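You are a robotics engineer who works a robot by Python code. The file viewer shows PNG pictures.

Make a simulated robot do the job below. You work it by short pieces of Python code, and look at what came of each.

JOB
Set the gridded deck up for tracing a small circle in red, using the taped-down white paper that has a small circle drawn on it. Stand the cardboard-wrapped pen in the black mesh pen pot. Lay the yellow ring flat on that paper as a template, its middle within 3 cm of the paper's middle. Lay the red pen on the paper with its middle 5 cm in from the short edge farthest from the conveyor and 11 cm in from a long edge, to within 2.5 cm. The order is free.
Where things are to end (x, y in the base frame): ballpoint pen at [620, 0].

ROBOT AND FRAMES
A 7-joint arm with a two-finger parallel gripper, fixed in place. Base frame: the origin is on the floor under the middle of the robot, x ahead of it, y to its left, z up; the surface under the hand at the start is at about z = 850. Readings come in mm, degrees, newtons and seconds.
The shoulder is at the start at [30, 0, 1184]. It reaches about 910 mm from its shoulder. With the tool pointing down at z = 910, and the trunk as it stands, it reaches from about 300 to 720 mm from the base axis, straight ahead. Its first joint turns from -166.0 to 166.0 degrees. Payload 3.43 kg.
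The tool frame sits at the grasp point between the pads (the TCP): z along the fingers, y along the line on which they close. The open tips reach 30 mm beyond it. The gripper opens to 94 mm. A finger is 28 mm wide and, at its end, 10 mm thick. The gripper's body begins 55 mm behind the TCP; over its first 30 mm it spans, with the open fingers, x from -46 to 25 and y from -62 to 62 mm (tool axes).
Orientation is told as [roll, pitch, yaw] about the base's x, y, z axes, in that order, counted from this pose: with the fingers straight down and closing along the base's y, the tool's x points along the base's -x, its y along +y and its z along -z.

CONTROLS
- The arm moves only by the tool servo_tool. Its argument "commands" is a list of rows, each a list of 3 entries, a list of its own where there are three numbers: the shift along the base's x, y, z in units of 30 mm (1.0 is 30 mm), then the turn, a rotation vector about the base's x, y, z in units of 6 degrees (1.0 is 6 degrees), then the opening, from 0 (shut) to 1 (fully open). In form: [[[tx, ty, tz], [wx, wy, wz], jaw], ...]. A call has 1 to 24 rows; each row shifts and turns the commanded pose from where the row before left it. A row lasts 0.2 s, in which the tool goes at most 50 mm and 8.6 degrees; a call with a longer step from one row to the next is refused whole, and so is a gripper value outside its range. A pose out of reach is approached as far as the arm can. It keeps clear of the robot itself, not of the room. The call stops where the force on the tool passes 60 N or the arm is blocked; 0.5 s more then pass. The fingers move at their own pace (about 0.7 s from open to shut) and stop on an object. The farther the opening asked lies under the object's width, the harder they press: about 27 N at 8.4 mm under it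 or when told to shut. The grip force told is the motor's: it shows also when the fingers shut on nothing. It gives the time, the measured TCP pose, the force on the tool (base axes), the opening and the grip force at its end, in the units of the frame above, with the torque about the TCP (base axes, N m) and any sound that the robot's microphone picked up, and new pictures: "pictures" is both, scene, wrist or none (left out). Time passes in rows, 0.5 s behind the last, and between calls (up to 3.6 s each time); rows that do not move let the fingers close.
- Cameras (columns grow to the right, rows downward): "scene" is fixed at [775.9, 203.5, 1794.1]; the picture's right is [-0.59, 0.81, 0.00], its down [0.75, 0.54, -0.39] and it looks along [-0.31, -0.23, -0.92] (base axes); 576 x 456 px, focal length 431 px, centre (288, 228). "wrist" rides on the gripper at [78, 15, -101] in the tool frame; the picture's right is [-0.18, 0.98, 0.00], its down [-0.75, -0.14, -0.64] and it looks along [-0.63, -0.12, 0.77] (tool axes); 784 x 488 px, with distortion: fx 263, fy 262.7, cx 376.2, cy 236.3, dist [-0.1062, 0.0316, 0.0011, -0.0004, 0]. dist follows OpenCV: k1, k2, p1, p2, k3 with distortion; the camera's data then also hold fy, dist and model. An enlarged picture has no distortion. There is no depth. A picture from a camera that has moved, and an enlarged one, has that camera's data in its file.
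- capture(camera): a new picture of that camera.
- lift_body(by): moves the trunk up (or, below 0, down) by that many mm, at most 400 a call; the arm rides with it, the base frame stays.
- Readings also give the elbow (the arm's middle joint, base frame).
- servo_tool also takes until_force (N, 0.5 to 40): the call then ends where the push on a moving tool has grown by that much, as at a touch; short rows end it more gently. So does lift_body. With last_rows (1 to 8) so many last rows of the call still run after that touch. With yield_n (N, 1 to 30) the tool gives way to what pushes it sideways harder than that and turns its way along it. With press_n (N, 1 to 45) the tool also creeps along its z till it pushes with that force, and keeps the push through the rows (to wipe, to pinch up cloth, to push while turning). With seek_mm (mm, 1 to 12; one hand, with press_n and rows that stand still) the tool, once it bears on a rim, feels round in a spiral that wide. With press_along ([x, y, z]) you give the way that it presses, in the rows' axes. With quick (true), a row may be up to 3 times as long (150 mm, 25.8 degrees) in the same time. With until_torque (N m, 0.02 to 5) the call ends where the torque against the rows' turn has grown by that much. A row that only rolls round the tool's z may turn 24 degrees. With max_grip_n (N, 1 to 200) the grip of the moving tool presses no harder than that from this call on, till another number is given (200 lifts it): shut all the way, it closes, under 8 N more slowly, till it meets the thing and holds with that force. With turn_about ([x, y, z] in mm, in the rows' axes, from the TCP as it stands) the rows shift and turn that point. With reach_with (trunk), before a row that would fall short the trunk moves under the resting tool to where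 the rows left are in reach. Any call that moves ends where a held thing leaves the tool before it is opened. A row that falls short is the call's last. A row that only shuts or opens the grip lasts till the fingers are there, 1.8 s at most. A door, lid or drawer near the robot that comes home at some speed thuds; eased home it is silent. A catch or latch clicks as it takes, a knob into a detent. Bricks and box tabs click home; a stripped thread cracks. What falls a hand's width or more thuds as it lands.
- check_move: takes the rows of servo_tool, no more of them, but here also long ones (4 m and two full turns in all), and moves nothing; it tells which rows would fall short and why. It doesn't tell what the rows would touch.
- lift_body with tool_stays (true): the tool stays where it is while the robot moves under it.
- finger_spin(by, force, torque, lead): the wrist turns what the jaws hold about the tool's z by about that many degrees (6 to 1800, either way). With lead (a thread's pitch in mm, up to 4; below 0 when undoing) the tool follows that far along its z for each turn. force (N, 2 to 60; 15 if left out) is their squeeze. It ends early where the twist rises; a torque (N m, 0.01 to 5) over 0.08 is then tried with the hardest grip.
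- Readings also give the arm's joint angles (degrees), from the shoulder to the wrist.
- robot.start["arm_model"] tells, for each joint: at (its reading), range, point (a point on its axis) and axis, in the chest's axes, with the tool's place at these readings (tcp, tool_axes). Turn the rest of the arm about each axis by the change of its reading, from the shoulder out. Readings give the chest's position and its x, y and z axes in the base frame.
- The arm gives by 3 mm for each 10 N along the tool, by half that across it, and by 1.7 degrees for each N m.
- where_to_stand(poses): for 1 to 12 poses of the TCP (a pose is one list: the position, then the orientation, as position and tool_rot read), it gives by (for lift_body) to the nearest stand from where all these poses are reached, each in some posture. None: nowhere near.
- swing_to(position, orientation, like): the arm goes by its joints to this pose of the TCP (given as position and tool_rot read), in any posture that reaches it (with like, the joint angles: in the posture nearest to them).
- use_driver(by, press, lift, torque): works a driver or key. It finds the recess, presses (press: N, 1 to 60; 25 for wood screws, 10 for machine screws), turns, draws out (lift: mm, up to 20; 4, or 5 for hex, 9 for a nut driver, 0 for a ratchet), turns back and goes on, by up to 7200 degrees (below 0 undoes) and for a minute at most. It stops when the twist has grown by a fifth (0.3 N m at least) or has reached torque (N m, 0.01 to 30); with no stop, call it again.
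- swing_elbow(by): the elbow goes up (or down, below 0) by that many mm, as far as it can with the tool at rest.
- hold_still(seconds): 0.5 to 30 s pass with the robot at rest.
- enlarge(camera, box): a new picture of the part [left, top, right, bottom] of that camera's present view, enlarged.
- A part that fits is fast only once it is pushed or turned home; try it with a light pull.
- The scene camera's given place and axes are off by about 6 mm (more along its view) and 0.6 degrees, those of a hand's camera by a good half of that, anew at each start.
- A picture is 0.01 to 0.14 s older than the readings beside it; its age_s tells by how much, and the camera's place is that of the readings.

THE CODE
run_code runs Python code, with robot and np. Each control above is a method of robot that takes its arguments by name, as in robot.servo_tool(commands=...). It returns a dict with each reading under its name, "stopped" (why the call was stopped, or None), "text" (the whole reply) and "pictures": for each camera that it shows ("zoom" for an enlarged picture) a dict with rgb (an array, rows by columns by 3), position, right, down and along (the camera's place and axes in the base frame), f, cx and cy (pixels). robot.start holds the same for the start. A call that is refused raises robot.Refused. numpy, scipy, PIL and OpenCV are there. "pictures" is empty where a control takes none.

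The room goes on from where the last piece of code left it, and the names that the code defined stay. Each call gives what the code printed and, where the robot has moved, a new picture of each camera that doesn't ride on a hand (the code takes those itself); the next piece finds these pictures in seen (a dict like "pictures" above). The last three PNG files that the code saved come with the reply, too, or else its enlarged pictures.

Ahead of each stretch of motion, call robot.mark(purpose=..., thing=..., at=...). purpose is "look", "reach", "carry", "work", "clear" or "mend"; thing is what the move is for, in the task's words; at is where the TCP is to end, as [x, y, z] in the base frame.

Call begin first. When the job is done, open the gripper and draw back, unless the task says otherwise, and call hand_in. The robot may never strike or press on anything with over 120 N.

Request:
begin()

```text
The code runs in /workdir/runs/start0.
t: 0.0
position: [380.9, -112.3, 1126.2]
tool_rot: [0.0, 0.1, 0.0]
ft_force: [-0.7, -0.5, -0.3]
torque: [-0.02, -0.02, -0.01]
finger_gap: 94.0
finger_force: 0.1
joint angles: [17.9, 9.7, 0.0, 123.7, 0.0, 46.5, -17.9]
elbow: [123.4, -28.5, 1535.5]
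trunk travel left (down, up): [-193.0, 397.0]
chest position: [1.0, 0.8, 1185.0]
chest axes: [[1.0, -0.0002, -0.0002], [0.0002, 1.0, 0.0], [0.0002, 0.0, 1.0]]
at 0 s; pictures: scene
```

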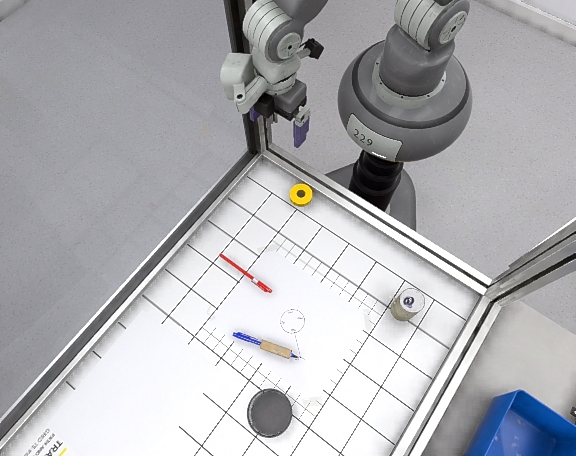

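```python
import numpy as np, cv2
from PIL import Image
print(robot.start.keys())
print(robot.start['text'])
print(robot.start['arm_model'])
for k,v in robot.start['pictures'].items():
    print(k,{a:b for a,b in v.items() if a!='rgb'})
w=robot.capture(camera='wrist')
print(w['text'])
W0=w['pictures']['wrist']
print({a:b for a,b in W0.items() if a!='rgb'})
Image.fromarray(W0['rgb']).save('w0.png')
z=robot.enlarge(camera='scene',box=[180,220,400,440])
print(z['text'])
Z0=z['pictures']['zoom']
print({a:b for a,b in Z0.items() if a!='rgb'}, Z0['rgb'].shape)
Image.fromarray(Z0['rgb']).save('z0.png')
```

```text
dict_keys(['stopped', 'text', 't', 'position', 'tool_rot', 'ft_force', 'torque', 'finger_gap', 'finger_force', 'joint angles', 'elbow', 'trunk travel left (down, up)', 'chest position', 'chest axes', 'pictures', 'arm_model'])
t: 0.0
position: [380.9, -112.3, 1126.2]
tool_rot: [0.0, 0.1, 0.0]
ft_force: [-0.7, -0.5, -0.3]
torque: [-0.02, -0.02, -0.01]
finger_gap: 94.0
finger_force: 0.1
joint angles: [17.9, 9.7, 0.0, 123.7, 0.0, 46.5, -17.9]
elbow: [123.4, -28.5, 1535.5]
trunk travel left (down, up): [-193.0, 397.0]
chest position: [1.0, 0.8, 1185.0]
chest axes: [[1.0, -0.0002, -0.0002], [0.0002, 1.0, 0.0], [0.0002, 0.0, 1.0]]
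{'at': [17.92, 9.75, -0.01, 123.69, 0.02, 46.55, -17.93], 'range': [[-164.0, 164.0], [-84.0, 118.0], [-147.0, 147.0], [2.0, 147.0], [-164.0, 164.0], [-115.0, 115.0], [-172.0, 172.0]], 'point': [[29.8, 0.0, -165.4], [29.8, 0.1, 0.2], [47.4, -5.6, 107.9], [123.6, -30.3, 352.7], [222.4, -62.3, 306.0], [380.3, -113.3, 148.9], [380.3, -113.3, 78.9]], 'axis': [[0.0002, 0.0, -1.0], [0.3077, 0.9515, 0.0], [0.161, -0.0521, 0.9856], [0.3078, 0.9514, 0.0], [0.6909, -0.2236, -0.6875], [0.3081, 0.9514, 0.0003], [0.0004, 0.0002, -1.0]], 'slides': [False, False, False, False, False, False, False], 'tcp': [380.3, -113.3, -56.1], 'tool_axes': [[-1.0, 0.0002, -0.0004], [0.0002, 1.0, 0.0002], [0.0004, 0.0002, -1.0]]}
scene {'position': array([ 775.9,  203.5, 1794.1]), 'right': array([-0.5867,  0.8098,  0.    ]), 'down': array([ 0.7473,  0.5414, -0.3854]), 'along': array([-0.3121, -0.2261, -0.9228]), 'f': 431.0, 'cx': 288.0, 'cy': 228.0, 'age_s': 0.033}
wrist {'position': array([ 303.3,  -98. , 1228.8]), 'right': array([1.838e-01, 9.829e-01, 5.000e-04]), 'down': array([ 0.7538, -0.1413,  0.6418]), 'along': array([ 0.6309, -0.1176, -0.7669]), 'f': 263.0, 'cx': 376.2, 'cy': 236.3, 'fy': 262.7, 'dist': array([-0.1062,  0.0316,  0.0011, -0.0004,  0.    ]), 'model': 'radial', 'age_s': 0.023}
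taken
{'position': array([ 303.3,  -98. , 1228.8]), 'right': array([1.838e-01, 9.829e-01, 5.000e-04]), 'down': array([ 0.7538, -0.1413,  0.6418]), 'along': array([ 0.6309, -0.1176, -0.7669]), 'f': 263.0, 'cx': 376.2, 'cy': 236.3, 'fy': 262.7, 'dist': array([-0.1062,  0.0316,  0.0011, -0.0004,  0.    ]), 'model': 'radial', 'age_s': 0.023}
2.07 times; it has an f, cx and cy of its own
{'position': array([ 775.9,  203.5, 1794.1]), 'right': array([-0.5867,  0.8098,  0.    ]), 'down': array([ 0.7473,  0.5414, -0.3854]), 'along': array([-0.3121, -0.2261, -0.9228]), 'f': 893.3, 'cx': 283.9, 'cy': 16.6, 'age_s': 0.033} (456, 576, 3)
at 0 s; pictures: w0.png, z0.png
```

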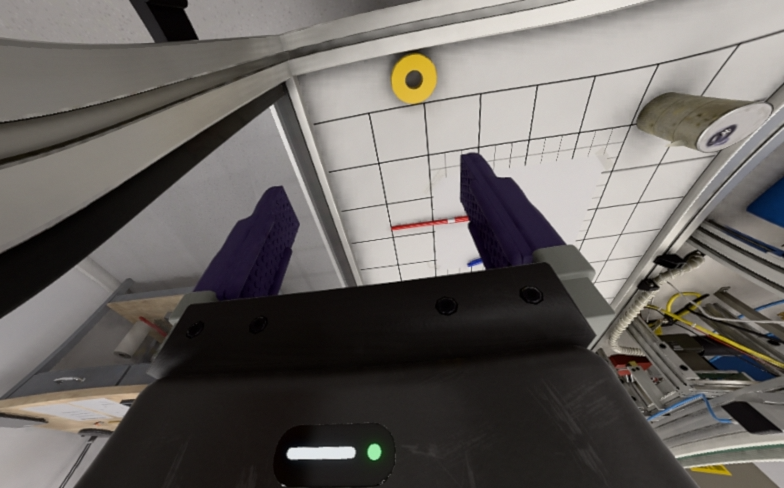

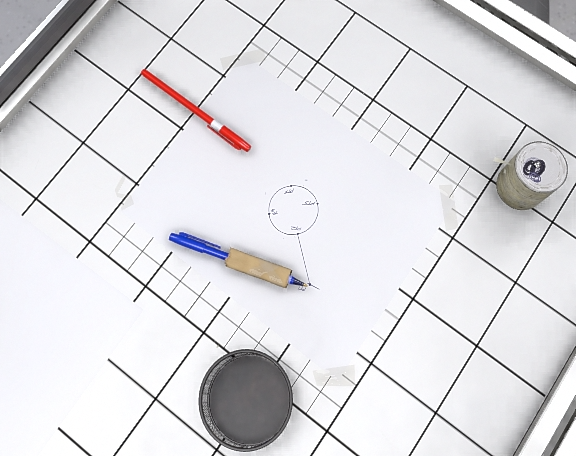

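```python
S0=robot.start['pictures']['scene']
def ray(P,u,v):
    if 'dist' in P and P.get('dist') is not None:
        K=np.array([[P['f'],0,P['cx']],[0,P.get('fy',P['f']),P['cy']],[0,0,1]])
        xy=cv2.undistortPointsIter(np.array([[[u,v]]],float),K,np.array(P['dist'],float),None,None,(3,100,1e-9))[0,0]
    else:
        xy=[(u-P['cx'])/P['f'],(v-P['cy'])/P.get('fy',P['f'])]
    d=P['along']+xy[0]*P['right']+xy[1]*P['down']
    return np.array(P['position'],float),d/np.linalg.norm(d)
def onz(P,u,v,z=850):
    o,d=ray(P,u,v); return o+d*(z-o[2])/d[2]
def proj(P,X):
    X=np.atleast_2d(np.array(X,float))-P['position']
    c=np.stack([X@P['right'],X@P['down'],X@P['along']],1)
    x=c[:,0]/c[:,2]; y=c[:,1]/c[:,2]
    if P.get('dist') is not None:
        k1,k2,p1,p2,k3=P['dist']; r2=x*x+y*y; s=1+k1*r2+k2*r2**2+k3*r2**3
        x,y=x*s+2*p1*x*y+p2*(r2+2*x*x), y*s+p1*(r2+2*y*y)+2*p2*x*y
    return np.stack([P['cx']+P['f']*x,P['cy']+P.get('fy',P['f'])*y],1)
def tri(*obs):
    A=np.zeros((3,3));b=np.zeros(3);R=[]
    for P,u,v in obs:
        o,d=ray(P,u,v);M=np.eye(3)-np.outer(d,d);A+=M;b+=M@o;R.append((M,o))
    X=np.linalg.solve(A,b)
    return X,[round(float(np.linalg.norm(M@(X-o))),1) for M,o in R]
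def zoom(cam,box,name=None):
    Z=robot.enlarge(camera=cam,box=list(box))['pictures']['zoom']
    if name: Image.fromarray(Z['rgb']).save(name)
    return Z
def ortho(P,x0,x1,y0,y1,z=850,s=2):
    xs=np.arange(x0,x1,1/s); ys=np.arange(y0,y1,1/s)
    X,Y=np.meshgrid(xs,ys,indexing='ij')
    uv=proj(P,np.stack([X.ravel(),Y.ravel(),np.full(X.size,z)],1)).astype(np.float32)
    return cv2.remap(P['rgb'],uv[:,0].reshape(X.shape),uv[:,1].reshape(X.shape),cv2.INTER_CUBIC)
Zb=zoom('scene',[222,310,318,386],'zb.png')
Zr=zoom('scene',[198,235,294,311],'zr.png')
Zp=zoom('scene',[222,374,318,450],'zp.png')
```

```text
at 0 s; pictures: zb.png, zr.png, zp.png
```

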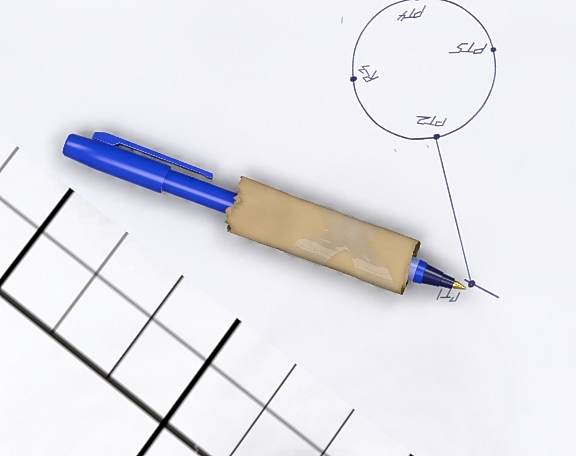

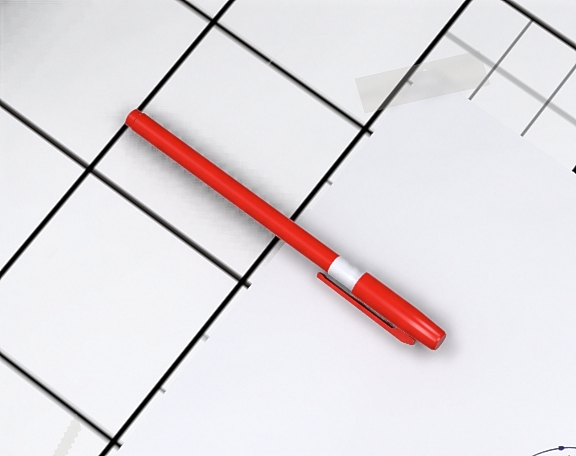

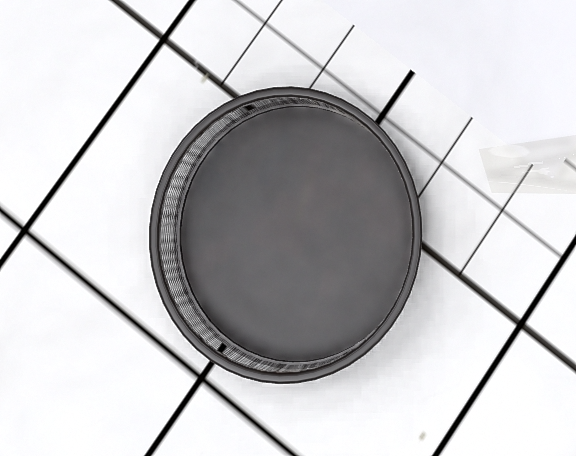

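```python
Zy=zoom('scene',[253,157,349,233],'zy.png')
Wy=zoom('wrist',[349,38,479,119],'wy.png')
Zc=zoom('scene',[0,230,285,456],'zc.png')
```

```text
at 0 s; pictures: zy.png, wy.png, zc.png
```

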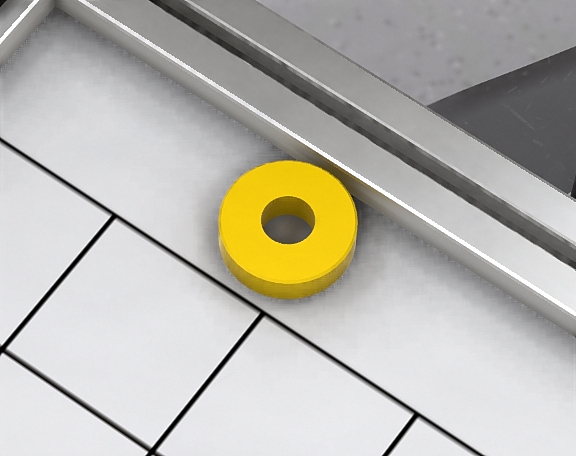

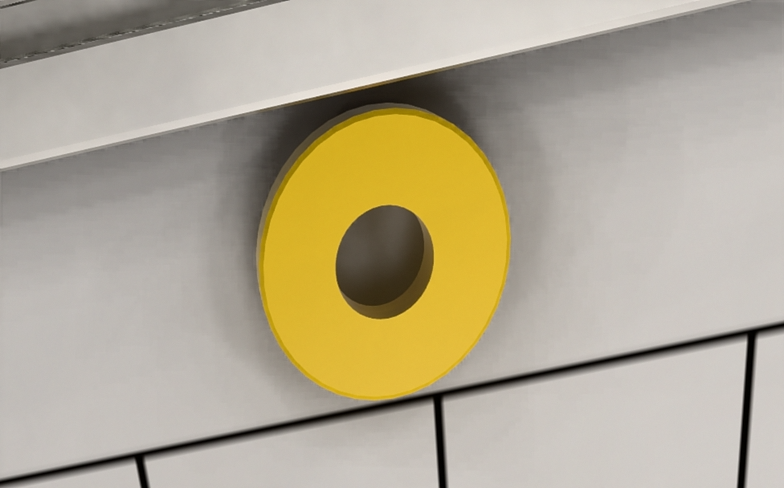

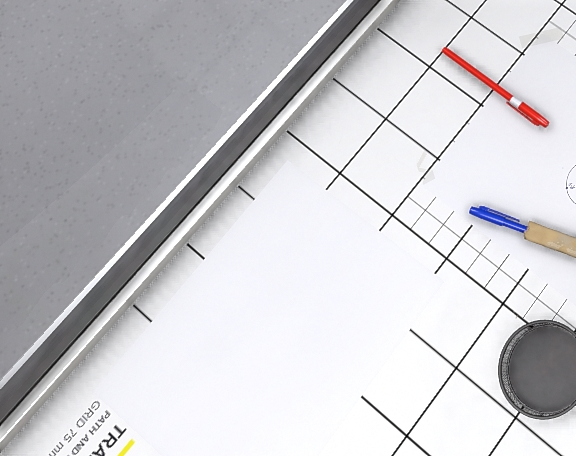

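```python
o=ortho(Z0,200,850,-350,350,850,1.3)
Image.fromarray(o).save('o.png')
Wc=zoom('wrist',[540,180,784,488],'wc.png')
Zd=zoom('scene',[360,200,576,456],'zd.png')
print('ring top centre',tri((Zy,288,220),(Wy,384.5,262)))
print('grid',tri((Zy,262,314),(Wy,437,396)),tri((Zy,115,215),(Wy,141,456)),tri((Zy,416,414),(Wy,752,332)))
```

```text
ring top centre (array([364.2570285 , -57.80880082, 848.33378962]), [2.1, 2.1])
grid (array([399.1886401 , -45.58012063, 833.35562682]), [2.0, 2.0]) (array([ 398.5855504 , -122.70385222,  834.64401272]), [3.4, 3.4]) (array([399.22512947,  32.07307728, 835.26699234]), [0.8, 0.8])
at 0 s; pictures: o.png, wc.png, zd.png
```

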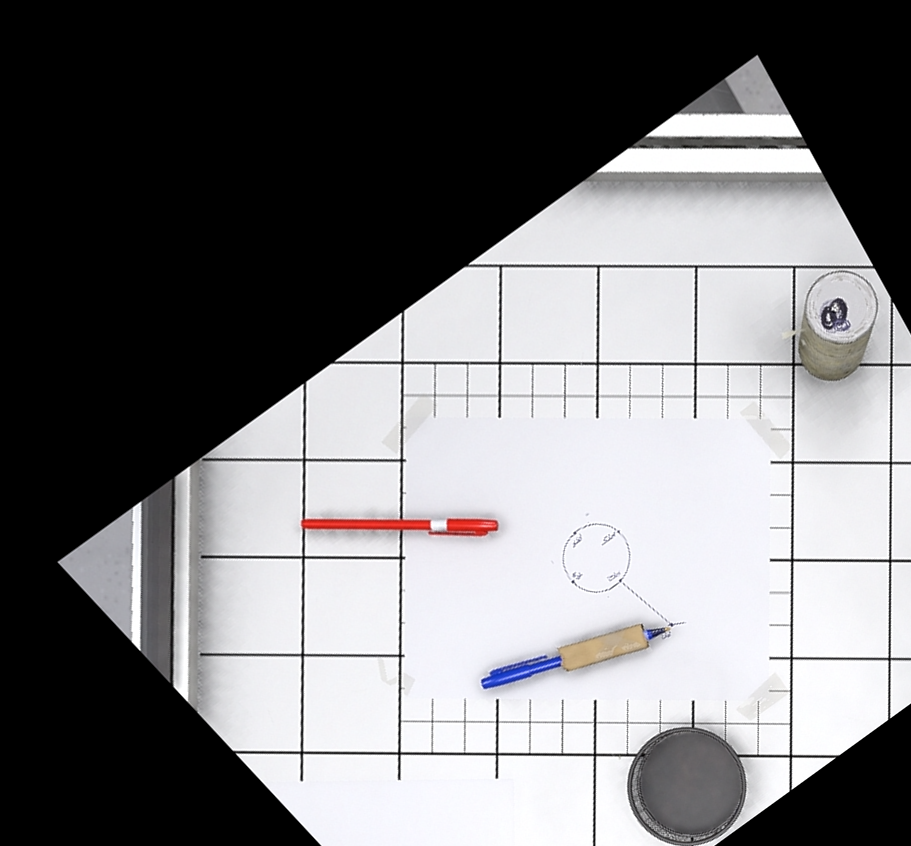

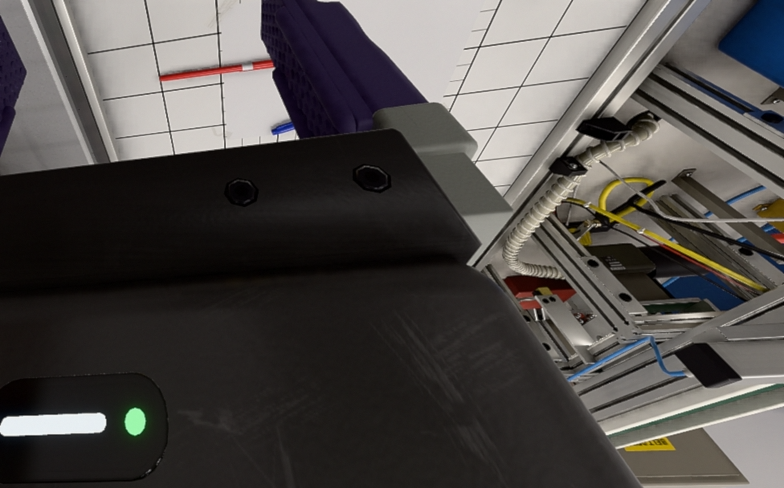

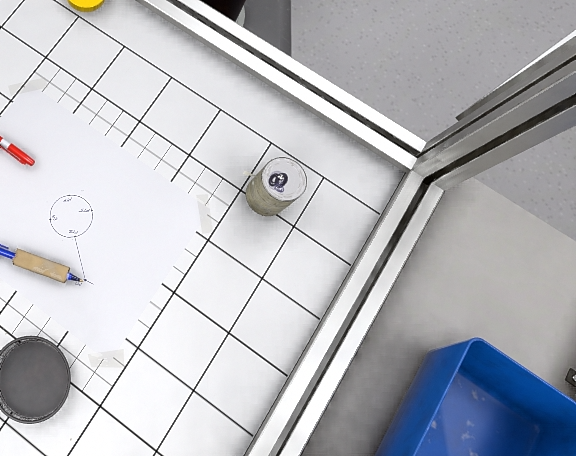

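```python
import time
t=time.time()
Zg=zoom('scene',[190,20,360,155],'zg.png')
print(time.time()-t)
Wf=zoom('wrist',[180,120,600,340],'wf.png')
We=zoom('wrist',[640,390,784,488],'we.png')
print(time.time()-t)
p=np.array(robot.start['position'])
for s in (-1,1):
    for dx in (-14,0,14):
        X=p+[dx,47*s,-30]
        print(s,dx,proj(Zg,X),proj(Wf,X))
```

```text
1.3212289810180664
4.394829511642456
-1 -14 [[240.10217393 305.13450448]] [[215.3899289  170.13953102]]
-1 0 [[225.55197566 321.02129487]] [[231.08652363 205.36409483]]
-1 14 [[210.85129562 337.0723904 ]] [[245.11965293 236.8556933 ]]
1 -14 [[370.87164532 383.98088462]] [[507.6719656  119.45509123]]
1 0 [[356.63801526 400.69146246]] [[506.96501534 160.38158429]]
1 14 [[342.25337918 417.5793245 ]] [[506.33830634 196.66278105]]
at 0 s; pictures: zg.png, wf.png, we.png
```

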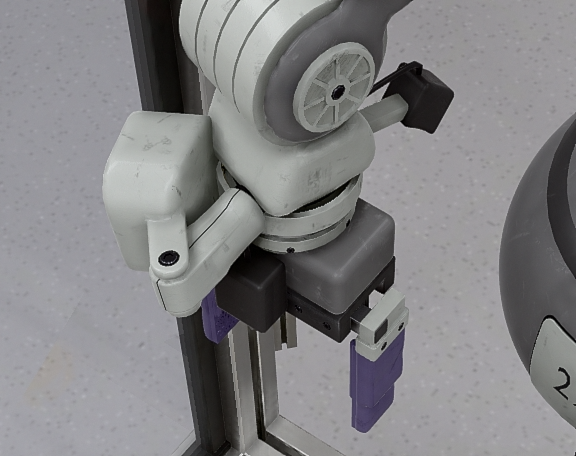

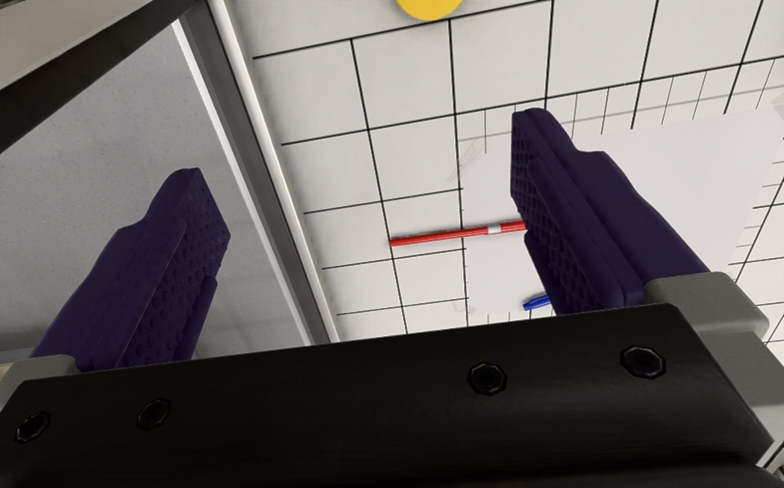

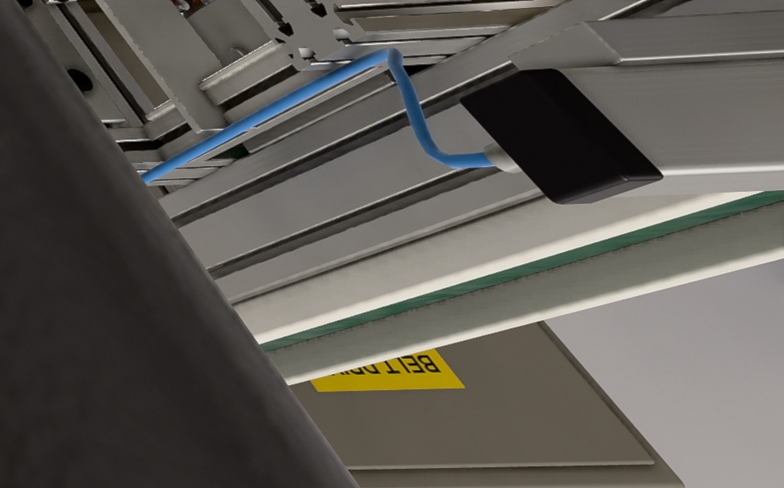

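```python
from scipy.spatial.transform import Rotation as Rot
from scipy.optimize import least_squares
R0=np.diag([-1.,1,-1])
def toolR(rpy): return Rot.from_euler('xyz',rpy,degrees=True).as_matrix()@R0
def rpy_of(R): return Rot.from_matrix(R@R0.T).as_euler('xyz',degrees=True)
def find_node(P,x,y,z=850,h=18,s=4):
    H,Wd=P['rgb'].shape[:2]
    for it in range(2):
        hh=h if it==0 else 9
        c=proj(P,[[x+a*hh,y+b*hh,z] for a in(-1,1) for b in(-1,1)])
        if (c<1).any() or (c[:,0]>Wd-2).any() or (c[:,1]>H-2).any(): return None
        g=ortho(P,x-hh,x+hh-1e-6,y-hh,y+hh-1e-6,z,s).astype(float).mean(2)
        if np.percentile(g,35)<110: return None
        out=[]
        for ax in(1,0):
            pr=g.mean(ax); pr=np.median(pr)-pr; k=int(np.argmax(cv2.GaussianBlur(pr[None],(0,0),2)[0]))
            if pr[k]<30 or k<10 or k>len(pr)-11: return None
            w=np.clip(pr[k-10:k+11]-0.25*pr[k],0,None); out.append((k-10+(w*np.arange(21)).sum()/w.sum())/s-hh)
        x+=out[0]; y+=out[1]
    return x,y
ST=[zoom('scene',b) for b in ([200,150,372,286],[310,220,482,356],[130,240,302,376],[250,320,422,456],[130,320,302,456])]
WT=[zoom('wrist',b) for b in ([310,70,530,207],[480,40,700,177],[310,150,530,287],[520,130,740,267])]
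nodes_s=[];nodes_w=[]
for i in range(0,8):
    for j in range(-1,6):
        for P in ST:
            r=find_node(P,404+75*i,-40+75*j,h=10)
            if r: nodes_s.append((i,j,P,proj(P,[*r,850])[0],r))
        for P in WT:
            r=find_node(P,396+75*i,-48+75*j,h=12)
            if r: nodes_w.append((i,j,P,proj(P,[*r,850])[0],r))
for n in nodes_s: print('s',n[0],n[1],np.round(np.array(n[4])-[75*n[0],75*n[1]],1))
for n in nodes_w: print('w',n[0],n[1],np.round(np.array(n[4])-[75*n[0],75*n[1]],1))
```

```text
s 0 -1 [403.6 -39.8]
s 0 0 [403.9 -39.9]
s 0 1 [404.1 -39.8]
s 0 1 [404.1 -39.8]
s 0 2 [404.4 -39.7]
s 0 2 [404.4 -39.7]
s 0 3 [404.7 -39.5]
s 0 4 [404.9 -39.2]
s 0 5 [405.2 -38.8]
s 1 -1 [403.5 -40.3]
s 1 0 [403.8 -40.4]
s 1 1 [404.1 -40.4]
s 1 2 [404.4 -40.2]
s 1 2 [404.4 -40.2]
s 1 3 [404.7 -40. ]
s 1 4 [405.  -39.6]
s 1 5 [405.4 -39.3]
s 2 -1 [403.5 -40.9]
s 2 0 [403.9 -41. ]
s 2 0 [403.9 -41. ]
s 2 4 [405.4 -40.2]
s 2 4 [405.4 -40.2]
s 2 5 [405.8 -39.8]
s 3 -1 [403.5 -41.6]
s 3 -1 [403.5 -41.6]
s 3 0 [403.9 -41.6]
s 3 4 [405.7 -40.7]
s 3 5 [406.1 -40.3]
s 4 -1 [403.6 -42.2]
s 4 0 [404.1 -42.2]
s 4 4 [406.1 -41.2]
s 4 5 [406.5 -40.8]
s 5 -1 [403.7 -42.8]
s 5 0 [404.3 -42.8]
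s 5 0 [404.3 -42.8]
s 5 1 [404.8 -42.7]
s 5 1 [404.8 -42.7]
s 5 2 [405.3 -42.5]
s 5 4 [406.4 -41.7]
s 6 2 [405.7 -43. ]
s 6 3 [406.3 -42.7]
s 7 2 [406.  -43.6]
w 0 -1 [395.9 -50.4]
w 0 0 [396.  -49.5]
w 0 1 [396.  -48.5]
w 0 2 [396.  -47.5]
w 0 3 [396.1 -46.5]
w 0 4 [396.2 -45.5]
w 1 -1 [396.6 -50.4]
w 1 -1 [396.7 -50.4]
w 1 0 [396.6 -49.5]
w 1 1 [396.7 -48.5]
w 1 2 [396.7 -47.6]
w 1 2 [396.8 -47.6]
w 1 3 [396.8 -46.6]
w 2 -1 [397.5 -50.4]
w 2 0 [397.5 -49.5]
w 2 0 [397.6 -49.5]
w 2 4 [397.8 -45.7]
w 2 4 [397.9 -45.6]
w 2 5 [397.9 -44.8]
w 2 5 [398.  -44.7]
w 3 -1 [398.2 -50.4]
w 3 0 [398.3 -49.5]
w 3 4 [398.6 -45.8]
w 3 5 [398.7 -44.9]
w 4 -1 [398.9 -50.5]
w 4 0 [399.  -49.6]
w 4 4 [399.4 -45.9]
w 4 5 [399.5 -45. ]
w 5 5 [400.2 -45.1]
at 0 s; pictures: 021_zoom.png, 022_zoom.png, 023_zoom.png
```

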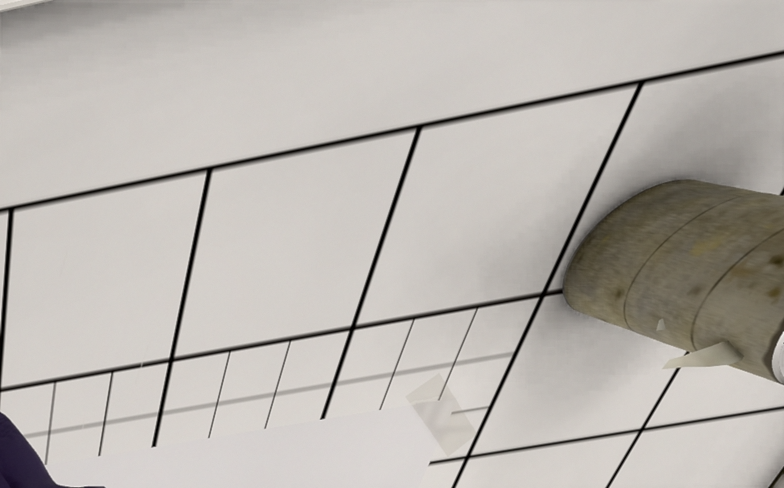

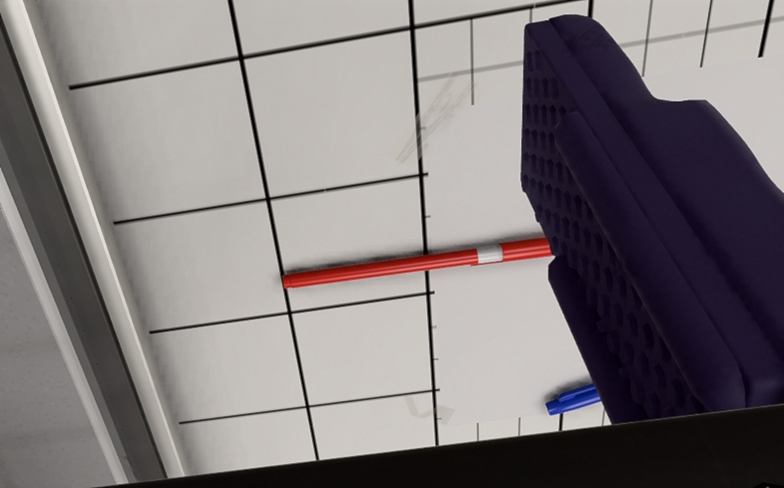

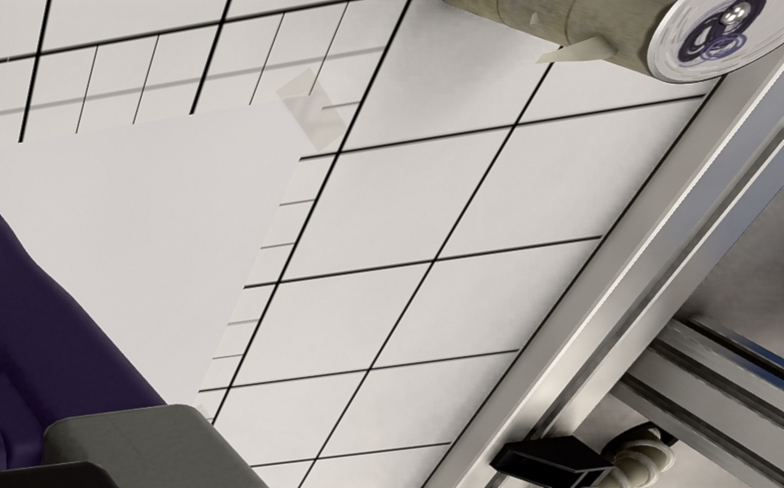

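```python
np.set_printoptions(precision=2,suppress=True,linewidth=150)
def corr(P,c):
    # c: shift (camera axes, mm) and rotation vector (camera axes, deg)
    B=np.stack([P['right'],P['down'],P['along']],1)
    U,_,Vt=np.linalg.svd(B);B=U@Vt
    B2=B@Rot.from_rotvec(c[3:6],degrees=True).as_matrix()
    Q=dict(P);Q['position']=np.array(P['position'])+B@c[:3]
    Q['right'],Q['down'],Q['along']=B2.T
    return Q
def gridpt(g,i,j):
    a=np.radians(g[3]);s=g[4]
    return np.array([g[0]+s*(i*np.cos(a)-j*np.sin(a)),g[1]+s*(i*np.sin(a)+j*np.cos(a)),g[2]])
def ba(x0=None):
    def res(x):
        cs,cw,g=x[:6],x[6:12],x[12:17];r=[]
        for nodes,c,sg in((nodes_s,cs,0.15),(nodes_w,cw,0.5)):
            cache={}
            for i,j,P,uv,_ in nodes:
                if id(P) not in cache: cache[id(P)]=corr(P,c)
                r+=list((onz(cache[id(P)],*uv,g[2])-gridpt(g,i,j))[:2]/sg)
        r+=list(cs/[4,4,7,.4,.4,.4])+list(cw/[2.2,2.2,3.5,.22,.22,.22])+[(g[2]-850)/3,(g[4]-75)/0.3]
        return np.array(r)
    if x0 is None: x0=np.r_[np.zeros(12),398,-48,850,0,75]
    s=least_squares(res,x0)
    print('cs',s.x[:6],'\ncw',s.x[6:12],'\ng',s.x[12:],'cost',s.cost,'\nsd',np.sqrt(np.diag(np.linalg.inv(s.jac.T@s.jac))))
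    return s.x
X=ba(); cs,cw,G=X[:6],X[6:12],X[12:]
S=lambda P:corr(P,cs)
Wc_=lambda P:corr(P,cw)
print('ring top centre',tri((S(Zy),288,220),(Wc_(Wy),384.5,262)))
print('red tail',tri((S(Zr),130,118),(Wc_(WT[2]),283,282)))
print('blue cap end',tri((S(Zb),66,145),(Wc_(WT[2]),548,409)))
Image.fromarray(ortho(S(ST[0]),250,650,-280,150,G[2],2)).save('o.png')
```

```text
cs [ 1.07 -2.61  2.38  0.46 -0.33 -0.16] 
cw [ 0.37  0.04  3.03 -0.1  -0.1   0.06] 
g [397.61 -50.48 851.5   -0.12  75.17] cost 5.497818544951206 
sd [2.48 2.24 3.4  0.03 0.08 0.17 1.98 1.91 2.4  0.06 0.12 0.14 2.24 1.98 2.13 0.18 0.25]
ring top centre (array([364.53, -62.15, 867.13]), [0.0, 0.0])
red tail (array([ 598.6 , -125.73,  854.63]), [0.4, 0.4])
blue cap end (array([720.79,  14.17, 857.45]), [0.1, 0.1])
at 0 s; pictures: o.png
```

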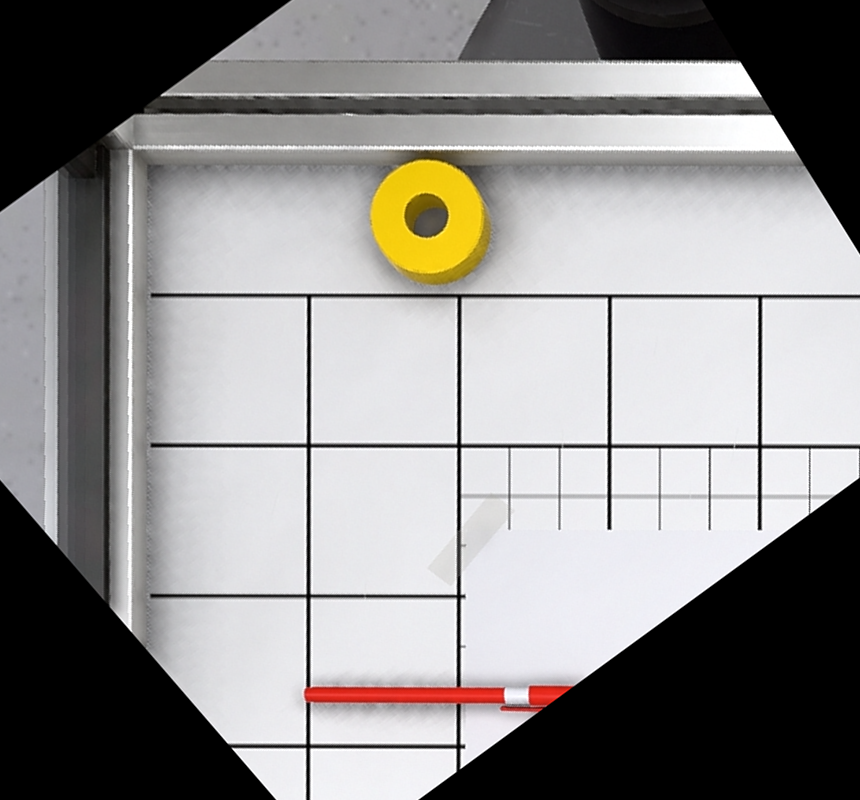

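```python
zt=G[2]
def fitc(pts):
    pts=np.array(pts)[:,:2];A=np.c_[2*pts,np.ones(len(pts))];s=np.linalg.lstsq(A,(pts**2).sum(1),rcond=None)[0]
    r=np.sqrt(s[2]+s[0]**2+s[1]**2);return s[:2],round(r,1),np.linalg.norm(pts-s[:2],axis=1)-r
print('pot floor',fitc([onz(S(Zp),u,v,zt+2) for u,v in[(181,235),(298,107),(305,361),(215,143),(216,322),(370,340)]]))
for h in(60,80,100,120): print(h,fitc([onz(S(Zp),u,v,zt+h) for u,v in[(149,230),(422,238),(283,86),(290,383),(190,126),(385,337)]]))
for n,u,v,h in[('cap end',65,144,6),('cap mouth',165,180,7),('card0',234,204,9),('card1',411,267,9),('tip',466,288,9)]: print(n,onz(S(Zb),u,v,zt+h))
print('card w',np.linalg.norm(onz(S(Zb),330,208,zt+9)-onz(S(Zb),310,263,zt+9)),'cap w',np.linalg.norm(onz(S(Zb),168,166,zt+6)-onz(S(Zb),159,194,zt+6)))
for n,u,v,h in[('tail',130,117,4),('cap end',443,342,5),('band',332,265,5)]: print(n,onz(S(Zr),u,v,zt+h))
def Ryp(yaw,tilt):
    # tilt>0: fingers point outward (away from the camera's side)
    return Rot.from_euler('z',yaw,degrees=True).as_matrix()@Rot.from_euler('y',-tilt,degrees=True).as_matrix()@R0
poses=[[364,-62,884,0,0,0],[623,92,884,0,0,0],[714,40,882,0,0,-74],[714,40,980,0,0,-74],[840,178,975,*rpy_of(Ryp(12,72))],[598,-50,882,0,0,-90],[621,1,882,0,0,0]]
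print(robot.where_to_stand(poses=[list(map(float,p)) for p in poses])['text'])
for p in poses: print(p,robot.where_to_stand(poses=[list(map(float,p))])['text'])
```

```text
pot floor (array([794.49, 174.11]), np.float64(39.6), array([ 0.39, -0.71, -0.41,  0.64, -0.65,  0.71]))
60 (array([795.97, 171.95]), np.float64(43.0), array([-0.28, -0.15, -0.3 , -0.15,  0.53,  0.35]))
80 (array([795.44, 172.64]), np.float64(42.1), array([-0.28, -0.15, -0.29, -0.15,  0.52,  0.34]))
100 (array([794.91, 173.33]), np.float64(41.1), array([-0.27, -0.14, -0.29, -0.15,  0.51,  0.33]))
120 (array([794.38, 174.02]), np.float64(40.1), array([-0.26, -0.14, -0.28, -0.14,  0.5 ,  0.32]))
cap end [720.78  13.55 857.5 ]
cap mouth [709.69  50.24 858.5 ]
card0 [701.99  75.29 860.5 ]
card1 [682.56 138.15 860.5 ]
tip [676.98 157.72 860.5 ]
card w 19.881822781019768 cap w 10.113562554377538
tail [ 598.36 -125.26  855.5 ]
cap end [598.18  25.39 856.5 ]
band [599.16 -26.01 856.5 ]
by: None
[364, -62, 884, 0, 0, 0] by: 0.0
[623, 92, 884, 0, 0, 0] by: -100.0
[714, 40, 882, 0, 0, -74] by: None
[714, 40, 980, 0, 0, -74] by: None
[840, 178, 975, np.float64(6.3611093629270335e-15), np.float64(-72.0), np.float64(11.999999999999991)] by: -100.0
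[598, -50, 882, 0, 0, -90] by: -100.0
[621, 1, 882, 0, 0, 0] by: -100.0
at 0 s; pictures: scene
```

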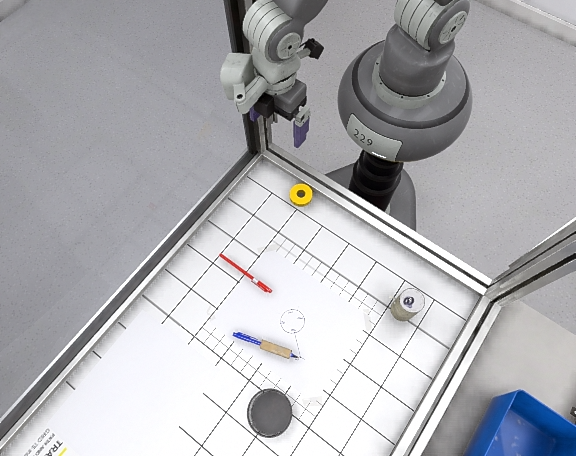

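```python
AM=robot.start['arm_model']
last=robot.start
def fk(q,chest=None):
    chest=np.array(last['chest position'] if chest is None else chest)
    R=np.eye(3);t=np.zeros(3);pts=[]
    for k in range(7):
        a=np.array(AM['axis'][k]);a=a/np.linalg.norm(a);p=np.array(AM['point'][k])
        pts.append(R@p+t+chest)
        Rk=Rot.from_rotvec(a*np.radians(q[k]-AM['at'][k])).as_matrix()
        t=R@(p-Rk@p)+t;R=R@Rk
    return R@np.array(AM['tcp'])+t+chest,R@np.array(AM['tool_axes']).T,np.array(pts)
def ik(p,R,q0=None,chest=None):
    q0=np.array(last['joint angles'] if q0 is None else q0,float);lo,hi=np.array(AM['range']).T
    def f(q):
        a,b,_=fk(q,chest);return np.r_[a-p,Rot.from_matrix(b@R.T).as_rotvec(degrees=True)*5,(q-q0)*0.003,q[2]*0.01]
    s=least_squares(f,np.clip(q0,lo+.1,hi-.1),bounds=(lo,hi));return s.x,np.linalg.norm(s.fun[:6])
def cur(): return np.array(last['position'],float),toolR(last['tool_rot'])
def chk(wps):
    p,R=cur();rows=[]
    for p2,R2 in wps:
        p2=np.array(p2,float)
        rows.append([list((p2-p)/30),list(Rot.from_matrix(R2@R.T).as_rotvec(degrees=True)/6),0.5]);p,R=p2,R2
    return robot.check_move(commands=[[list(map(float,a)),list(map(float,b)),c] for a,b,c in rows])['text']
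for p,R in [([364,-62,884],Ryp(0,0)),([623,92,884],Ryp(0,0)),([714,36,882],Ryp(-73,0)),([705,66,882],Ryp(-73,0)),([698,88,882],Ryp(-73,0)),([714,36,980],Ryp(-73,0)),([800,175,985],Ryp(12,72)),([598,-50,882],Ryp(-90,0)),([598,-50,882],Ryp(90,0))]:
    print(p,rpy_of(R),ik(p,R),'\n   ',chk([(p,R)]))
```

```text
[364, -62, 884] [0. 0. 0.] (array([ 10.4 ,  43.86,  -0.31, 132.32,   3.15,   3.84, -13.77]), np.float64(0.00017189120518319614)) 
    every row is in reach
[623, 92, 884] [0. 0. 0.] (array([-9.  , 64.09, -0.43, 73.22,  0.57, 42.7 ,  8.39]), np.float64(0.0002816277312454389)) 
    every row is in reach
[714, 36, 882] [  0.   0. -73.] (array([-3.47, 81.73, -1.86, 34.26,  2.04, 64.03, 75.31]), np.float64(0.0013058369772736165)) 
    every row is in reach
[705, 66, 882] [  0.   0. -73.] (array([-6.22, 79.36, -2.16, 39.39,  2.42, 61.29, 77.66]), np.float64(0.0010199542912972238)) 
    every row is in reach
[698, 88, 882] [  0.   0. -73.] (array([-8.26, 78.02, -2.34, 42.31,  2.65, 59.71, 79.43]), np.float64(0.0009036195746060629)) 
    every row is in reach
[714, 36, 980] [  0.   0. -73.] (array([-3.56, 71.02, -1.92, 39.61,  1.94, 69.4 , 75.26]), np.float64(0.0010162273143984309)) 
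    every row is in reach
[800, 175, 985] [  0. -72.  12.] (array([-11.6 ,  68.34,   2.4 ,  72.45,   2.13, -32.81,  -3.76]), np.float64(0.0002752874710501702)) 
    every row is in reach
[598, -50, 882] [  0.   0. -90.] (array([ 1.41, 60.79, -5.81, 81.98,  8.31, 37.66, 79.15]), np.float64(0.0004079451782537139)) 
    every row is in reach
[598, -50, 882] [ 0.  0. 90.] (array([  8.5 ,  60.75,   5.27,  82.  ,  -7.56,  37.6 , -89.92]), np.float64(0.00031608683668422357)) 
    every row is in reach
at 0 s; pictures: scene
```

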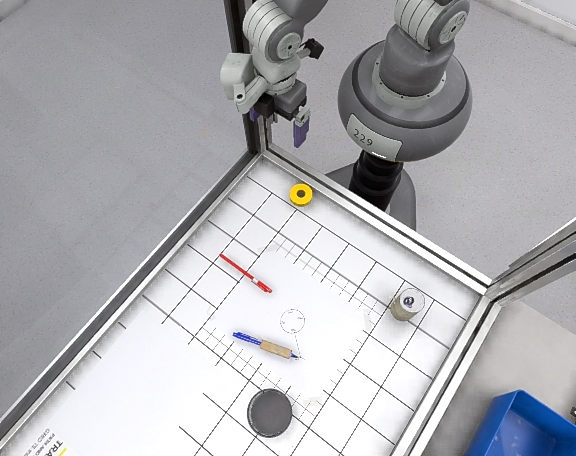

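```python
from scipy.spatial.transform import Slerp
from scipy.special import comb
jaw=1.0
def bez(ctrl):
    ctrl=np.array(ctrl,float);n=len(ctrl)-1
    return lambda s:sum(comb(n,k)*s**k*(1-s)**(n-k)*ctrl[k] for k in range(n+1))
def sm(s,a,b):
    u=np.clip((s-a)/(b-a),0,1);return u*u*(3-2*u)
def plan(ctrl,R1=None,gap=None,v=34,w=7,rwin=(0,1),jwin=(0,0.8),Rf=None):
    p0,Ra=cur();f=bez([p0]+list(ctrl))
    if Rf is None:
        sl=Slerp([0,1],Rot.from_matrix([Ra,Ra if R1 is None else R1]))
        Rf=lambda s:sl(float(np.clip((s-rwin[0])/(rwin[1]-rwin[0]),0,1))).as_matrix()
    ss=np.linspace(0,1,301);P=np.array([f(s) for s in ss]);RR=Rot.from_matrix([Rf(s) for s in ss])
    c=np.r_[0,np.cumsum(np.maximum(np.linalg.norm(np.diff(P,axis=0),axis=1)/v,np.degrees((RR[1:]*RR[:-1].inv()).magnitude())/w))]
    n=int(np.ceil(c[-1]+1.6));k=np.arange(n)
    wt=np.minimum(1,np.minimum((k+1)/2.2,(n-k)/3.2));u=np.cumsum(wt)/wt.sum()
    j1=jaw if gap is None else gap/94
    rows=[];pp,Rp=p0,Ra;poses=[]
    for uu in u:
        s=np.interp(uu*c[-1],c,ss);p=f(s);R=Rf(s)
        j=jaw+(j1-jaw)*np.clip((uu-jwin[0])/(jwin[1]-jwin[0]),0,1)
        rows.append([[float(a) for a in (p-pp)/30],[float(a) for a in Rot.from_matrix(R@Rp.T).as_rotvec(degrees=True)/6],float(j)]);pp,Rp=p,R;poses.append((p,R))
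    return rows,poses
def run(rows,**kw):
    global last,jaw
    for i in range(0,len(rows),24):
        last=robot.servo_tool(commands=rows[i:i+24],**kw);jaw=rows[i:i+24][-1][2]
        if last['stopped']: break
    print(last['text']);return last
def still(gap,n=1): return [[[0,0,0],[0,0,0],gap/94]]*n
robot.mark(purpose='reach',thing='yellow ring',at=[364.5,-62,884])
rows,_=plan([[364.5,-62,1020],[364.5,-62,925]],Ryp(0,0),gap=76)
print(len(rows));r=run(rows,pictures='wrist')
W1=r['pictures']['wrist'];Image.fromarray(W1['rgb']).save('w1.png')
Wf1=zoom('wrist',[180,120,600,340],'wf1.png');L1=last
```

```text
8
t: 2.5
position: [364.1, -62.4, 926.5]
tool_rot: [-0.1, -0.3, 0.0]
ft_force: [-0.4, 0.2, 0.4]
torque: [0.0, 0.0, -0.02]
finger_gap: 75.1
finger_force: 0.2
joint angles: [10.7, 36.1, 0.2, 134.2, -1.3, 9.4, -9.3]
elbow: [271.5, -46.1, 1455.5]
joints allow a turn about the tool's z of: [250.0, -230.0]
trunk travel left (down, up): [-193.0, 397.0]
chest position: [1.1, 0.9, 1185.0]
chest axes: [[1.0, 0.0, -0.0002], [0.0, 1.0, 0.0], [0.0002, 0.0, 1.0]]
at 2 s; pictures: scene, w1.png, wf1.png
```

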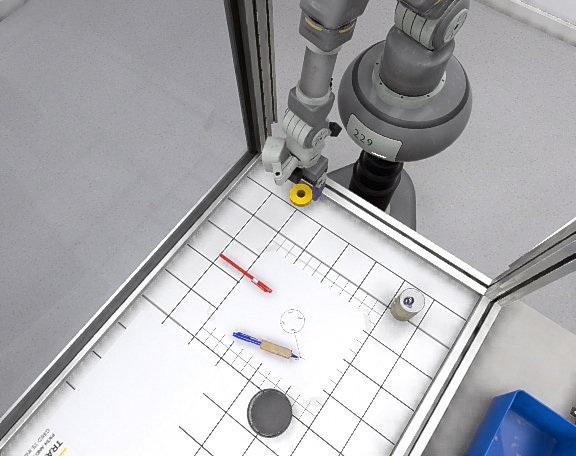

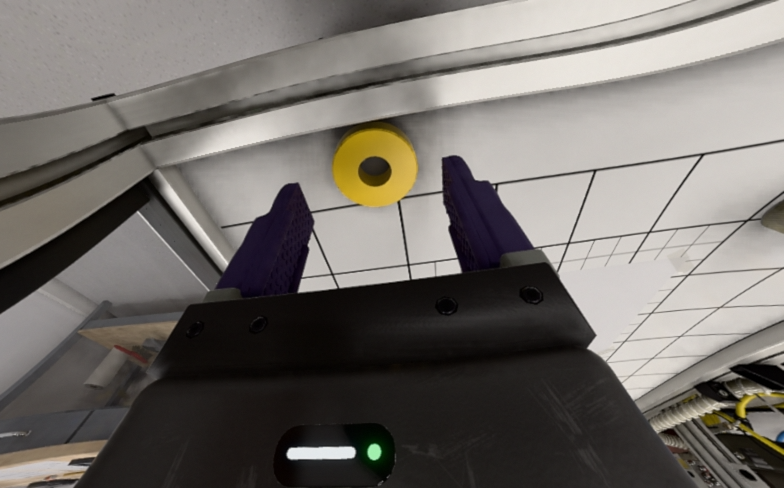

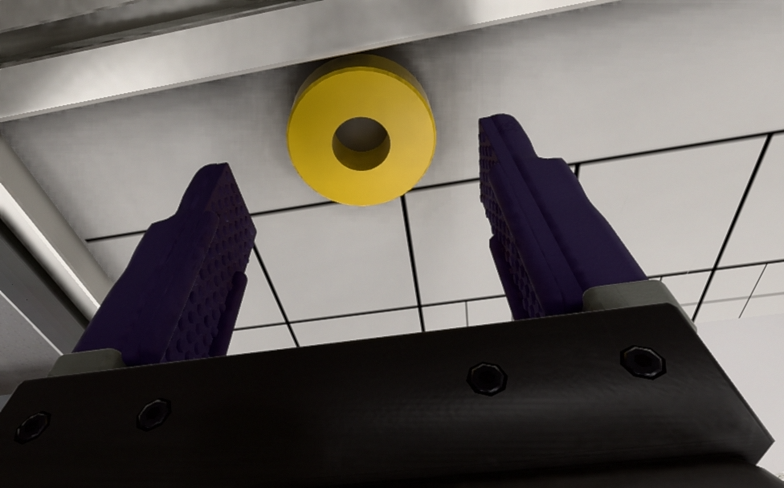

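```python
def add_nodes(Ps,h=9):
    n=0
    for P in Ps:
        Q=corr(P,cw)
        for i in range(0,8):
            for j in range(-1,6):
                g=gridpt(G,i,j)
                if (g-Q['position'])@Q['along']<20 or np.linalg.norm(g-Q['position'])>2.6*(Q['position'][2]-G[2]): continue
                r=find_node(Q,g[0],g[1],G[2],h=h)
                if r and np.hypot(r[0]-g[0],r[1]-g[1])<6:
                    nodes_w.append((i,j,P,proj(Q,[*r,G[2]])[0],r));n+=1;print((i,j),np.array(r)-g[:2],end='; ')
    print('added',n)
WT1=[Wf1,zoom('wrist',[480,120,784,310])]
add_nodes(WT1)
X=ba(X); cs,cw,G=X[:6],X[6:12],X[12:]
print('ring',tri((S(Zy),288,220),(Wc_(Wy),384.5,262),(Wc_(Wf1),361,144)))
def intool(L,Xw): return toolR(L['tool_rot']).T@(Xw-np.array(L['position']))
def on_tool_plane(P,L,u,v,ax,val):
    o,d=ray(P,u,v);R=toolR(L['tool_rot']);o=intool(L,o);d=R.T@d;return o+d*(val-o[ax])/d[ax]
for P,L,g,pts in((Wf,robot.start,94,[(198,168,-1),(230,236,-1),(513,114,1),(511,192,1)]),(Wf1,L1,75.1,[(228,163,-1),(256,232,-1),(479,119,1),(480,197,1)])):
    for u,v,s in pts: print(g,on_tool_plane(Wc_(P),L,u,v,1,s*g/2),on_tool_plane(Wc_(P),L,u,v,2,30))
Zg1=zoom('scene',[253,140,349,216],'zg1.png')
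for s in (-1,1):
    for dx in (-14,14):
        for t in (0,10):
            print(s,dx,t,proj(S(Zg1),np.array(L1['position'])+[dx,(37.5+t)*s,-30]),proj(S(Zg),np.array(robot.start['position'])+[dx,(47+t)*s,-30]))
```

```text
(0, 0) [-0.63 -1.67]; (1, -1) [-1.26 -1.7 ]; (1, 0) [-1.19 -1.82]; (1, 2) [-1.03 -2.2 ]; (0, 2) [-0.53 -2.06]; (0, 3) [-0.44 -2.34]; (1, 2) [-0.9  -2.13]; (1, 3) [-0.83 -2.39]; (2, 4) [-0.96 -2.75]; added 9
cs [ 1.59 -2.42 -0.37  0.45 -0.44 -0.41] 
cw [ 0.02  0.46  1.9  -0.19 -0.12 -0.19] 
g [398.2  -52.01 850.65   0.15  75.43] cost 27.523088886308475 
sd [2.41 2.2  2.27 0.03 0.07 0.15 1.96 1.9  2.32 0.05 0.11 0.13 2.24 1.96 1.97 0.17 0.1 ]
ring (array([364.77, -63.92, 866.15]), [0.2, 0.7, 0.7])
94 [ 19.37 -47.    18.86] [ 14.1  -52.66  30.  ]
94 [ -6.48 -47.    18.76] [-14.22 -52.71  30.  ]
94 [15.01 47.   28.05] [14.09 47.5  30.  ]
94 [-12.14  47.    27.87] [-13.59  47.54  30.  ]
75.1 [ 20.1  -37.55  20.48] [ 15.62 -41.66  30.  ]
75.1 [ -4.97 -37.55  19.63] [-12.08 -42.06  30.  ]
75.1 [13.71 37.55 34.59] [15.86 36.74 30.  ]
75.1 [-16.01  37.55  36.41] [-11.64  36.44  30.  ]
-1 -14 0 [[238.32 212.33]] [[251.49 321.34]]
-1 -14 10 [[218.13 199.4 ]] [[238.08 313.14]]
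-1 14 0 [[196.46 262.06]] [[222.07 353.01]]
-1 14 10 [[176.2  248.91]] [[208.6  344.64]]
1 -14 0 [[392.7  311.17]] [[381.28 400.66]]
1 -14 10 [[413.7  324.61]] [[395.5  409.34]]
1 14 0 [[351.46 362.65]] [[352.45 434.02]]
1 14 10 [[372.54 376.33]] [[366.73 442.9 ]]
at 2 s; pictures: zg1.png
```

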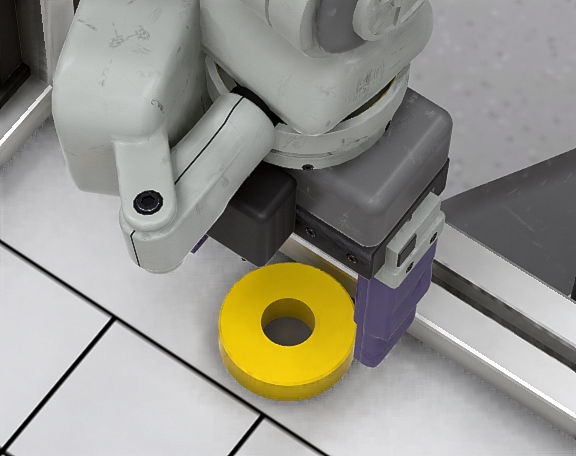

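```python
robot.mark(purpose='reach',thing='yellow ring',at=[364.6,-61.4,884.5])
rows,_=plan([[364.6,-61.4,884.5]],Ryp(0,0),v=18)
r=run(rows+still(0,1),max_grip_n=20,pictures='wrist')
W2=r['pictures']['wrist'];L2=last
Wf2=zoom('wrist',[180,120,600,340],'wf2.png')
```

```text
t: 5.2
position: [365.6, -61.3, 882.9]
tool_rot: [0.3, 0.2, 0.0]
ft_force: [0.5, -0.4, -0.1]
torque: [0.0, 0.02, -0.01]
finger_gap: 54.2
finger_force: 15.8
joint angles: [11.1, 43.7, 0.5, 132.1, -1.3, 4.3, -9.4]
elbow: [302.1, -53.1, 1421.4]
joints allow a turn about the tool's z of: [260.0, -240.0]
trunk travel left (down, up): [-193.0, 397.0]
chest position: [1.1, 0.9, 1185.0]
chest axes: [[1.0, 0.0, -0.0002], [0.0, 1.0, 0.0], [0.0002, 0.0, 1.0]]
at 5 s; pictures: scene, wf2.png
```

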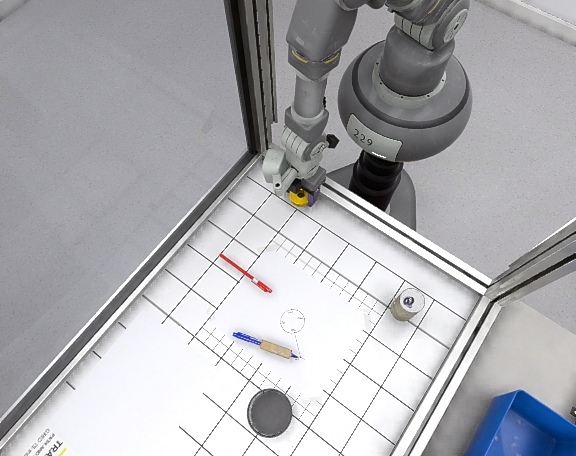

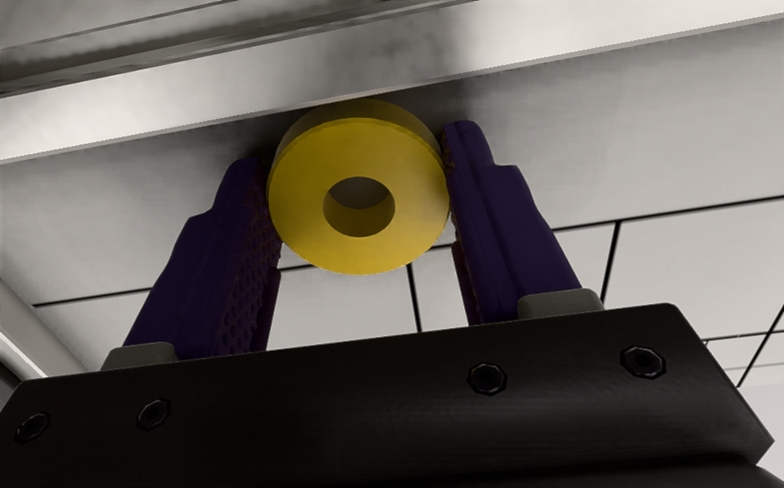

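```python
CMD=[np.array([365.3,-61.2,883.0]),toolR([0.2,0.25,0])]
def cur(): return CMD[0].copy(),CMD[1].copy()
def run(rows,**kw):
    global last,jaw
    for i in range(0,len(rows),24):
        part=rows[i:i+24]
        last=robot.servo_tool(commands=part,**kw);jaw=part[-1][2]
        for a,b,_ in part:
            CMD[0]=CMD[0]+np.array(a)*30;CMD[1]=Rot.from_rotvec(np.array(b)*6.,degrees=True).as_matrix()@CMD[1]
        if last['stopped']:
            CMD[:]=[np.array(last['position'],float),toolR(last['tool_rot'])];break
    print(last['text']);print('cmd',CMD[0],rpy_of(CMD[1]));return last
robot.mark(purpose='carry',thing='yellow ring',at=[623,93,883.3])
rows,ps=plan([[366,-61,990],[623,93,990],[623,93,887]],Ryp(-33,0),rwin=(0.12,0.85))
rows+=[[[0,0,-2.4/30],[0,0,0],0.0],[[0,0,-1.3/30],[0,0,0],0.0]]
print(len(rows),robot.check_move(commands=rows)['text'])
r=run(rows,pictures='wrist')
W3=r['pictures']['wrist'];L3=last;Image.fromarray(W3['rgb']).save('w3.png')
Wf3=zoom('wrist',[180,120,600,340],'wf3.png')
```

```text
15 every row is in reach
t: 7.7
position: [521.1, 31.9, 964.8]
tool_rot: [0.0, 0.2, -20.5]
ft_force: [0.7, -0.9, -0.3]
torque: [-0.04, -0.01, -0.02]
finger_gap: 13.3
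finger_force: 0.0
joint angles: [-8.7, 42.8, -6.6, 103.5, 8.1, 34.4, 17.6]
elbow: [300.3, 35.4, 1427.2]
joints allow a turn about the tool's z of: [200.0, -240.0]
trunk travel left (down, up): [-193.0, 397.0]
chest position: [1.1, 1.0, 1185.0]
chest axes: [[1.0, 0.0, -0.0002], [0.0, 1.0, -0.0001], [0.0002, 0.0001, 1.0]]
stopped in row 8: the held thing left the tool; the commanded pose is now the measured one
cmd [521.1  31.9 964.8] [  0.    0.2 -20.5]
at 8 s; pictures: scene, w3.png, wf3.png
```

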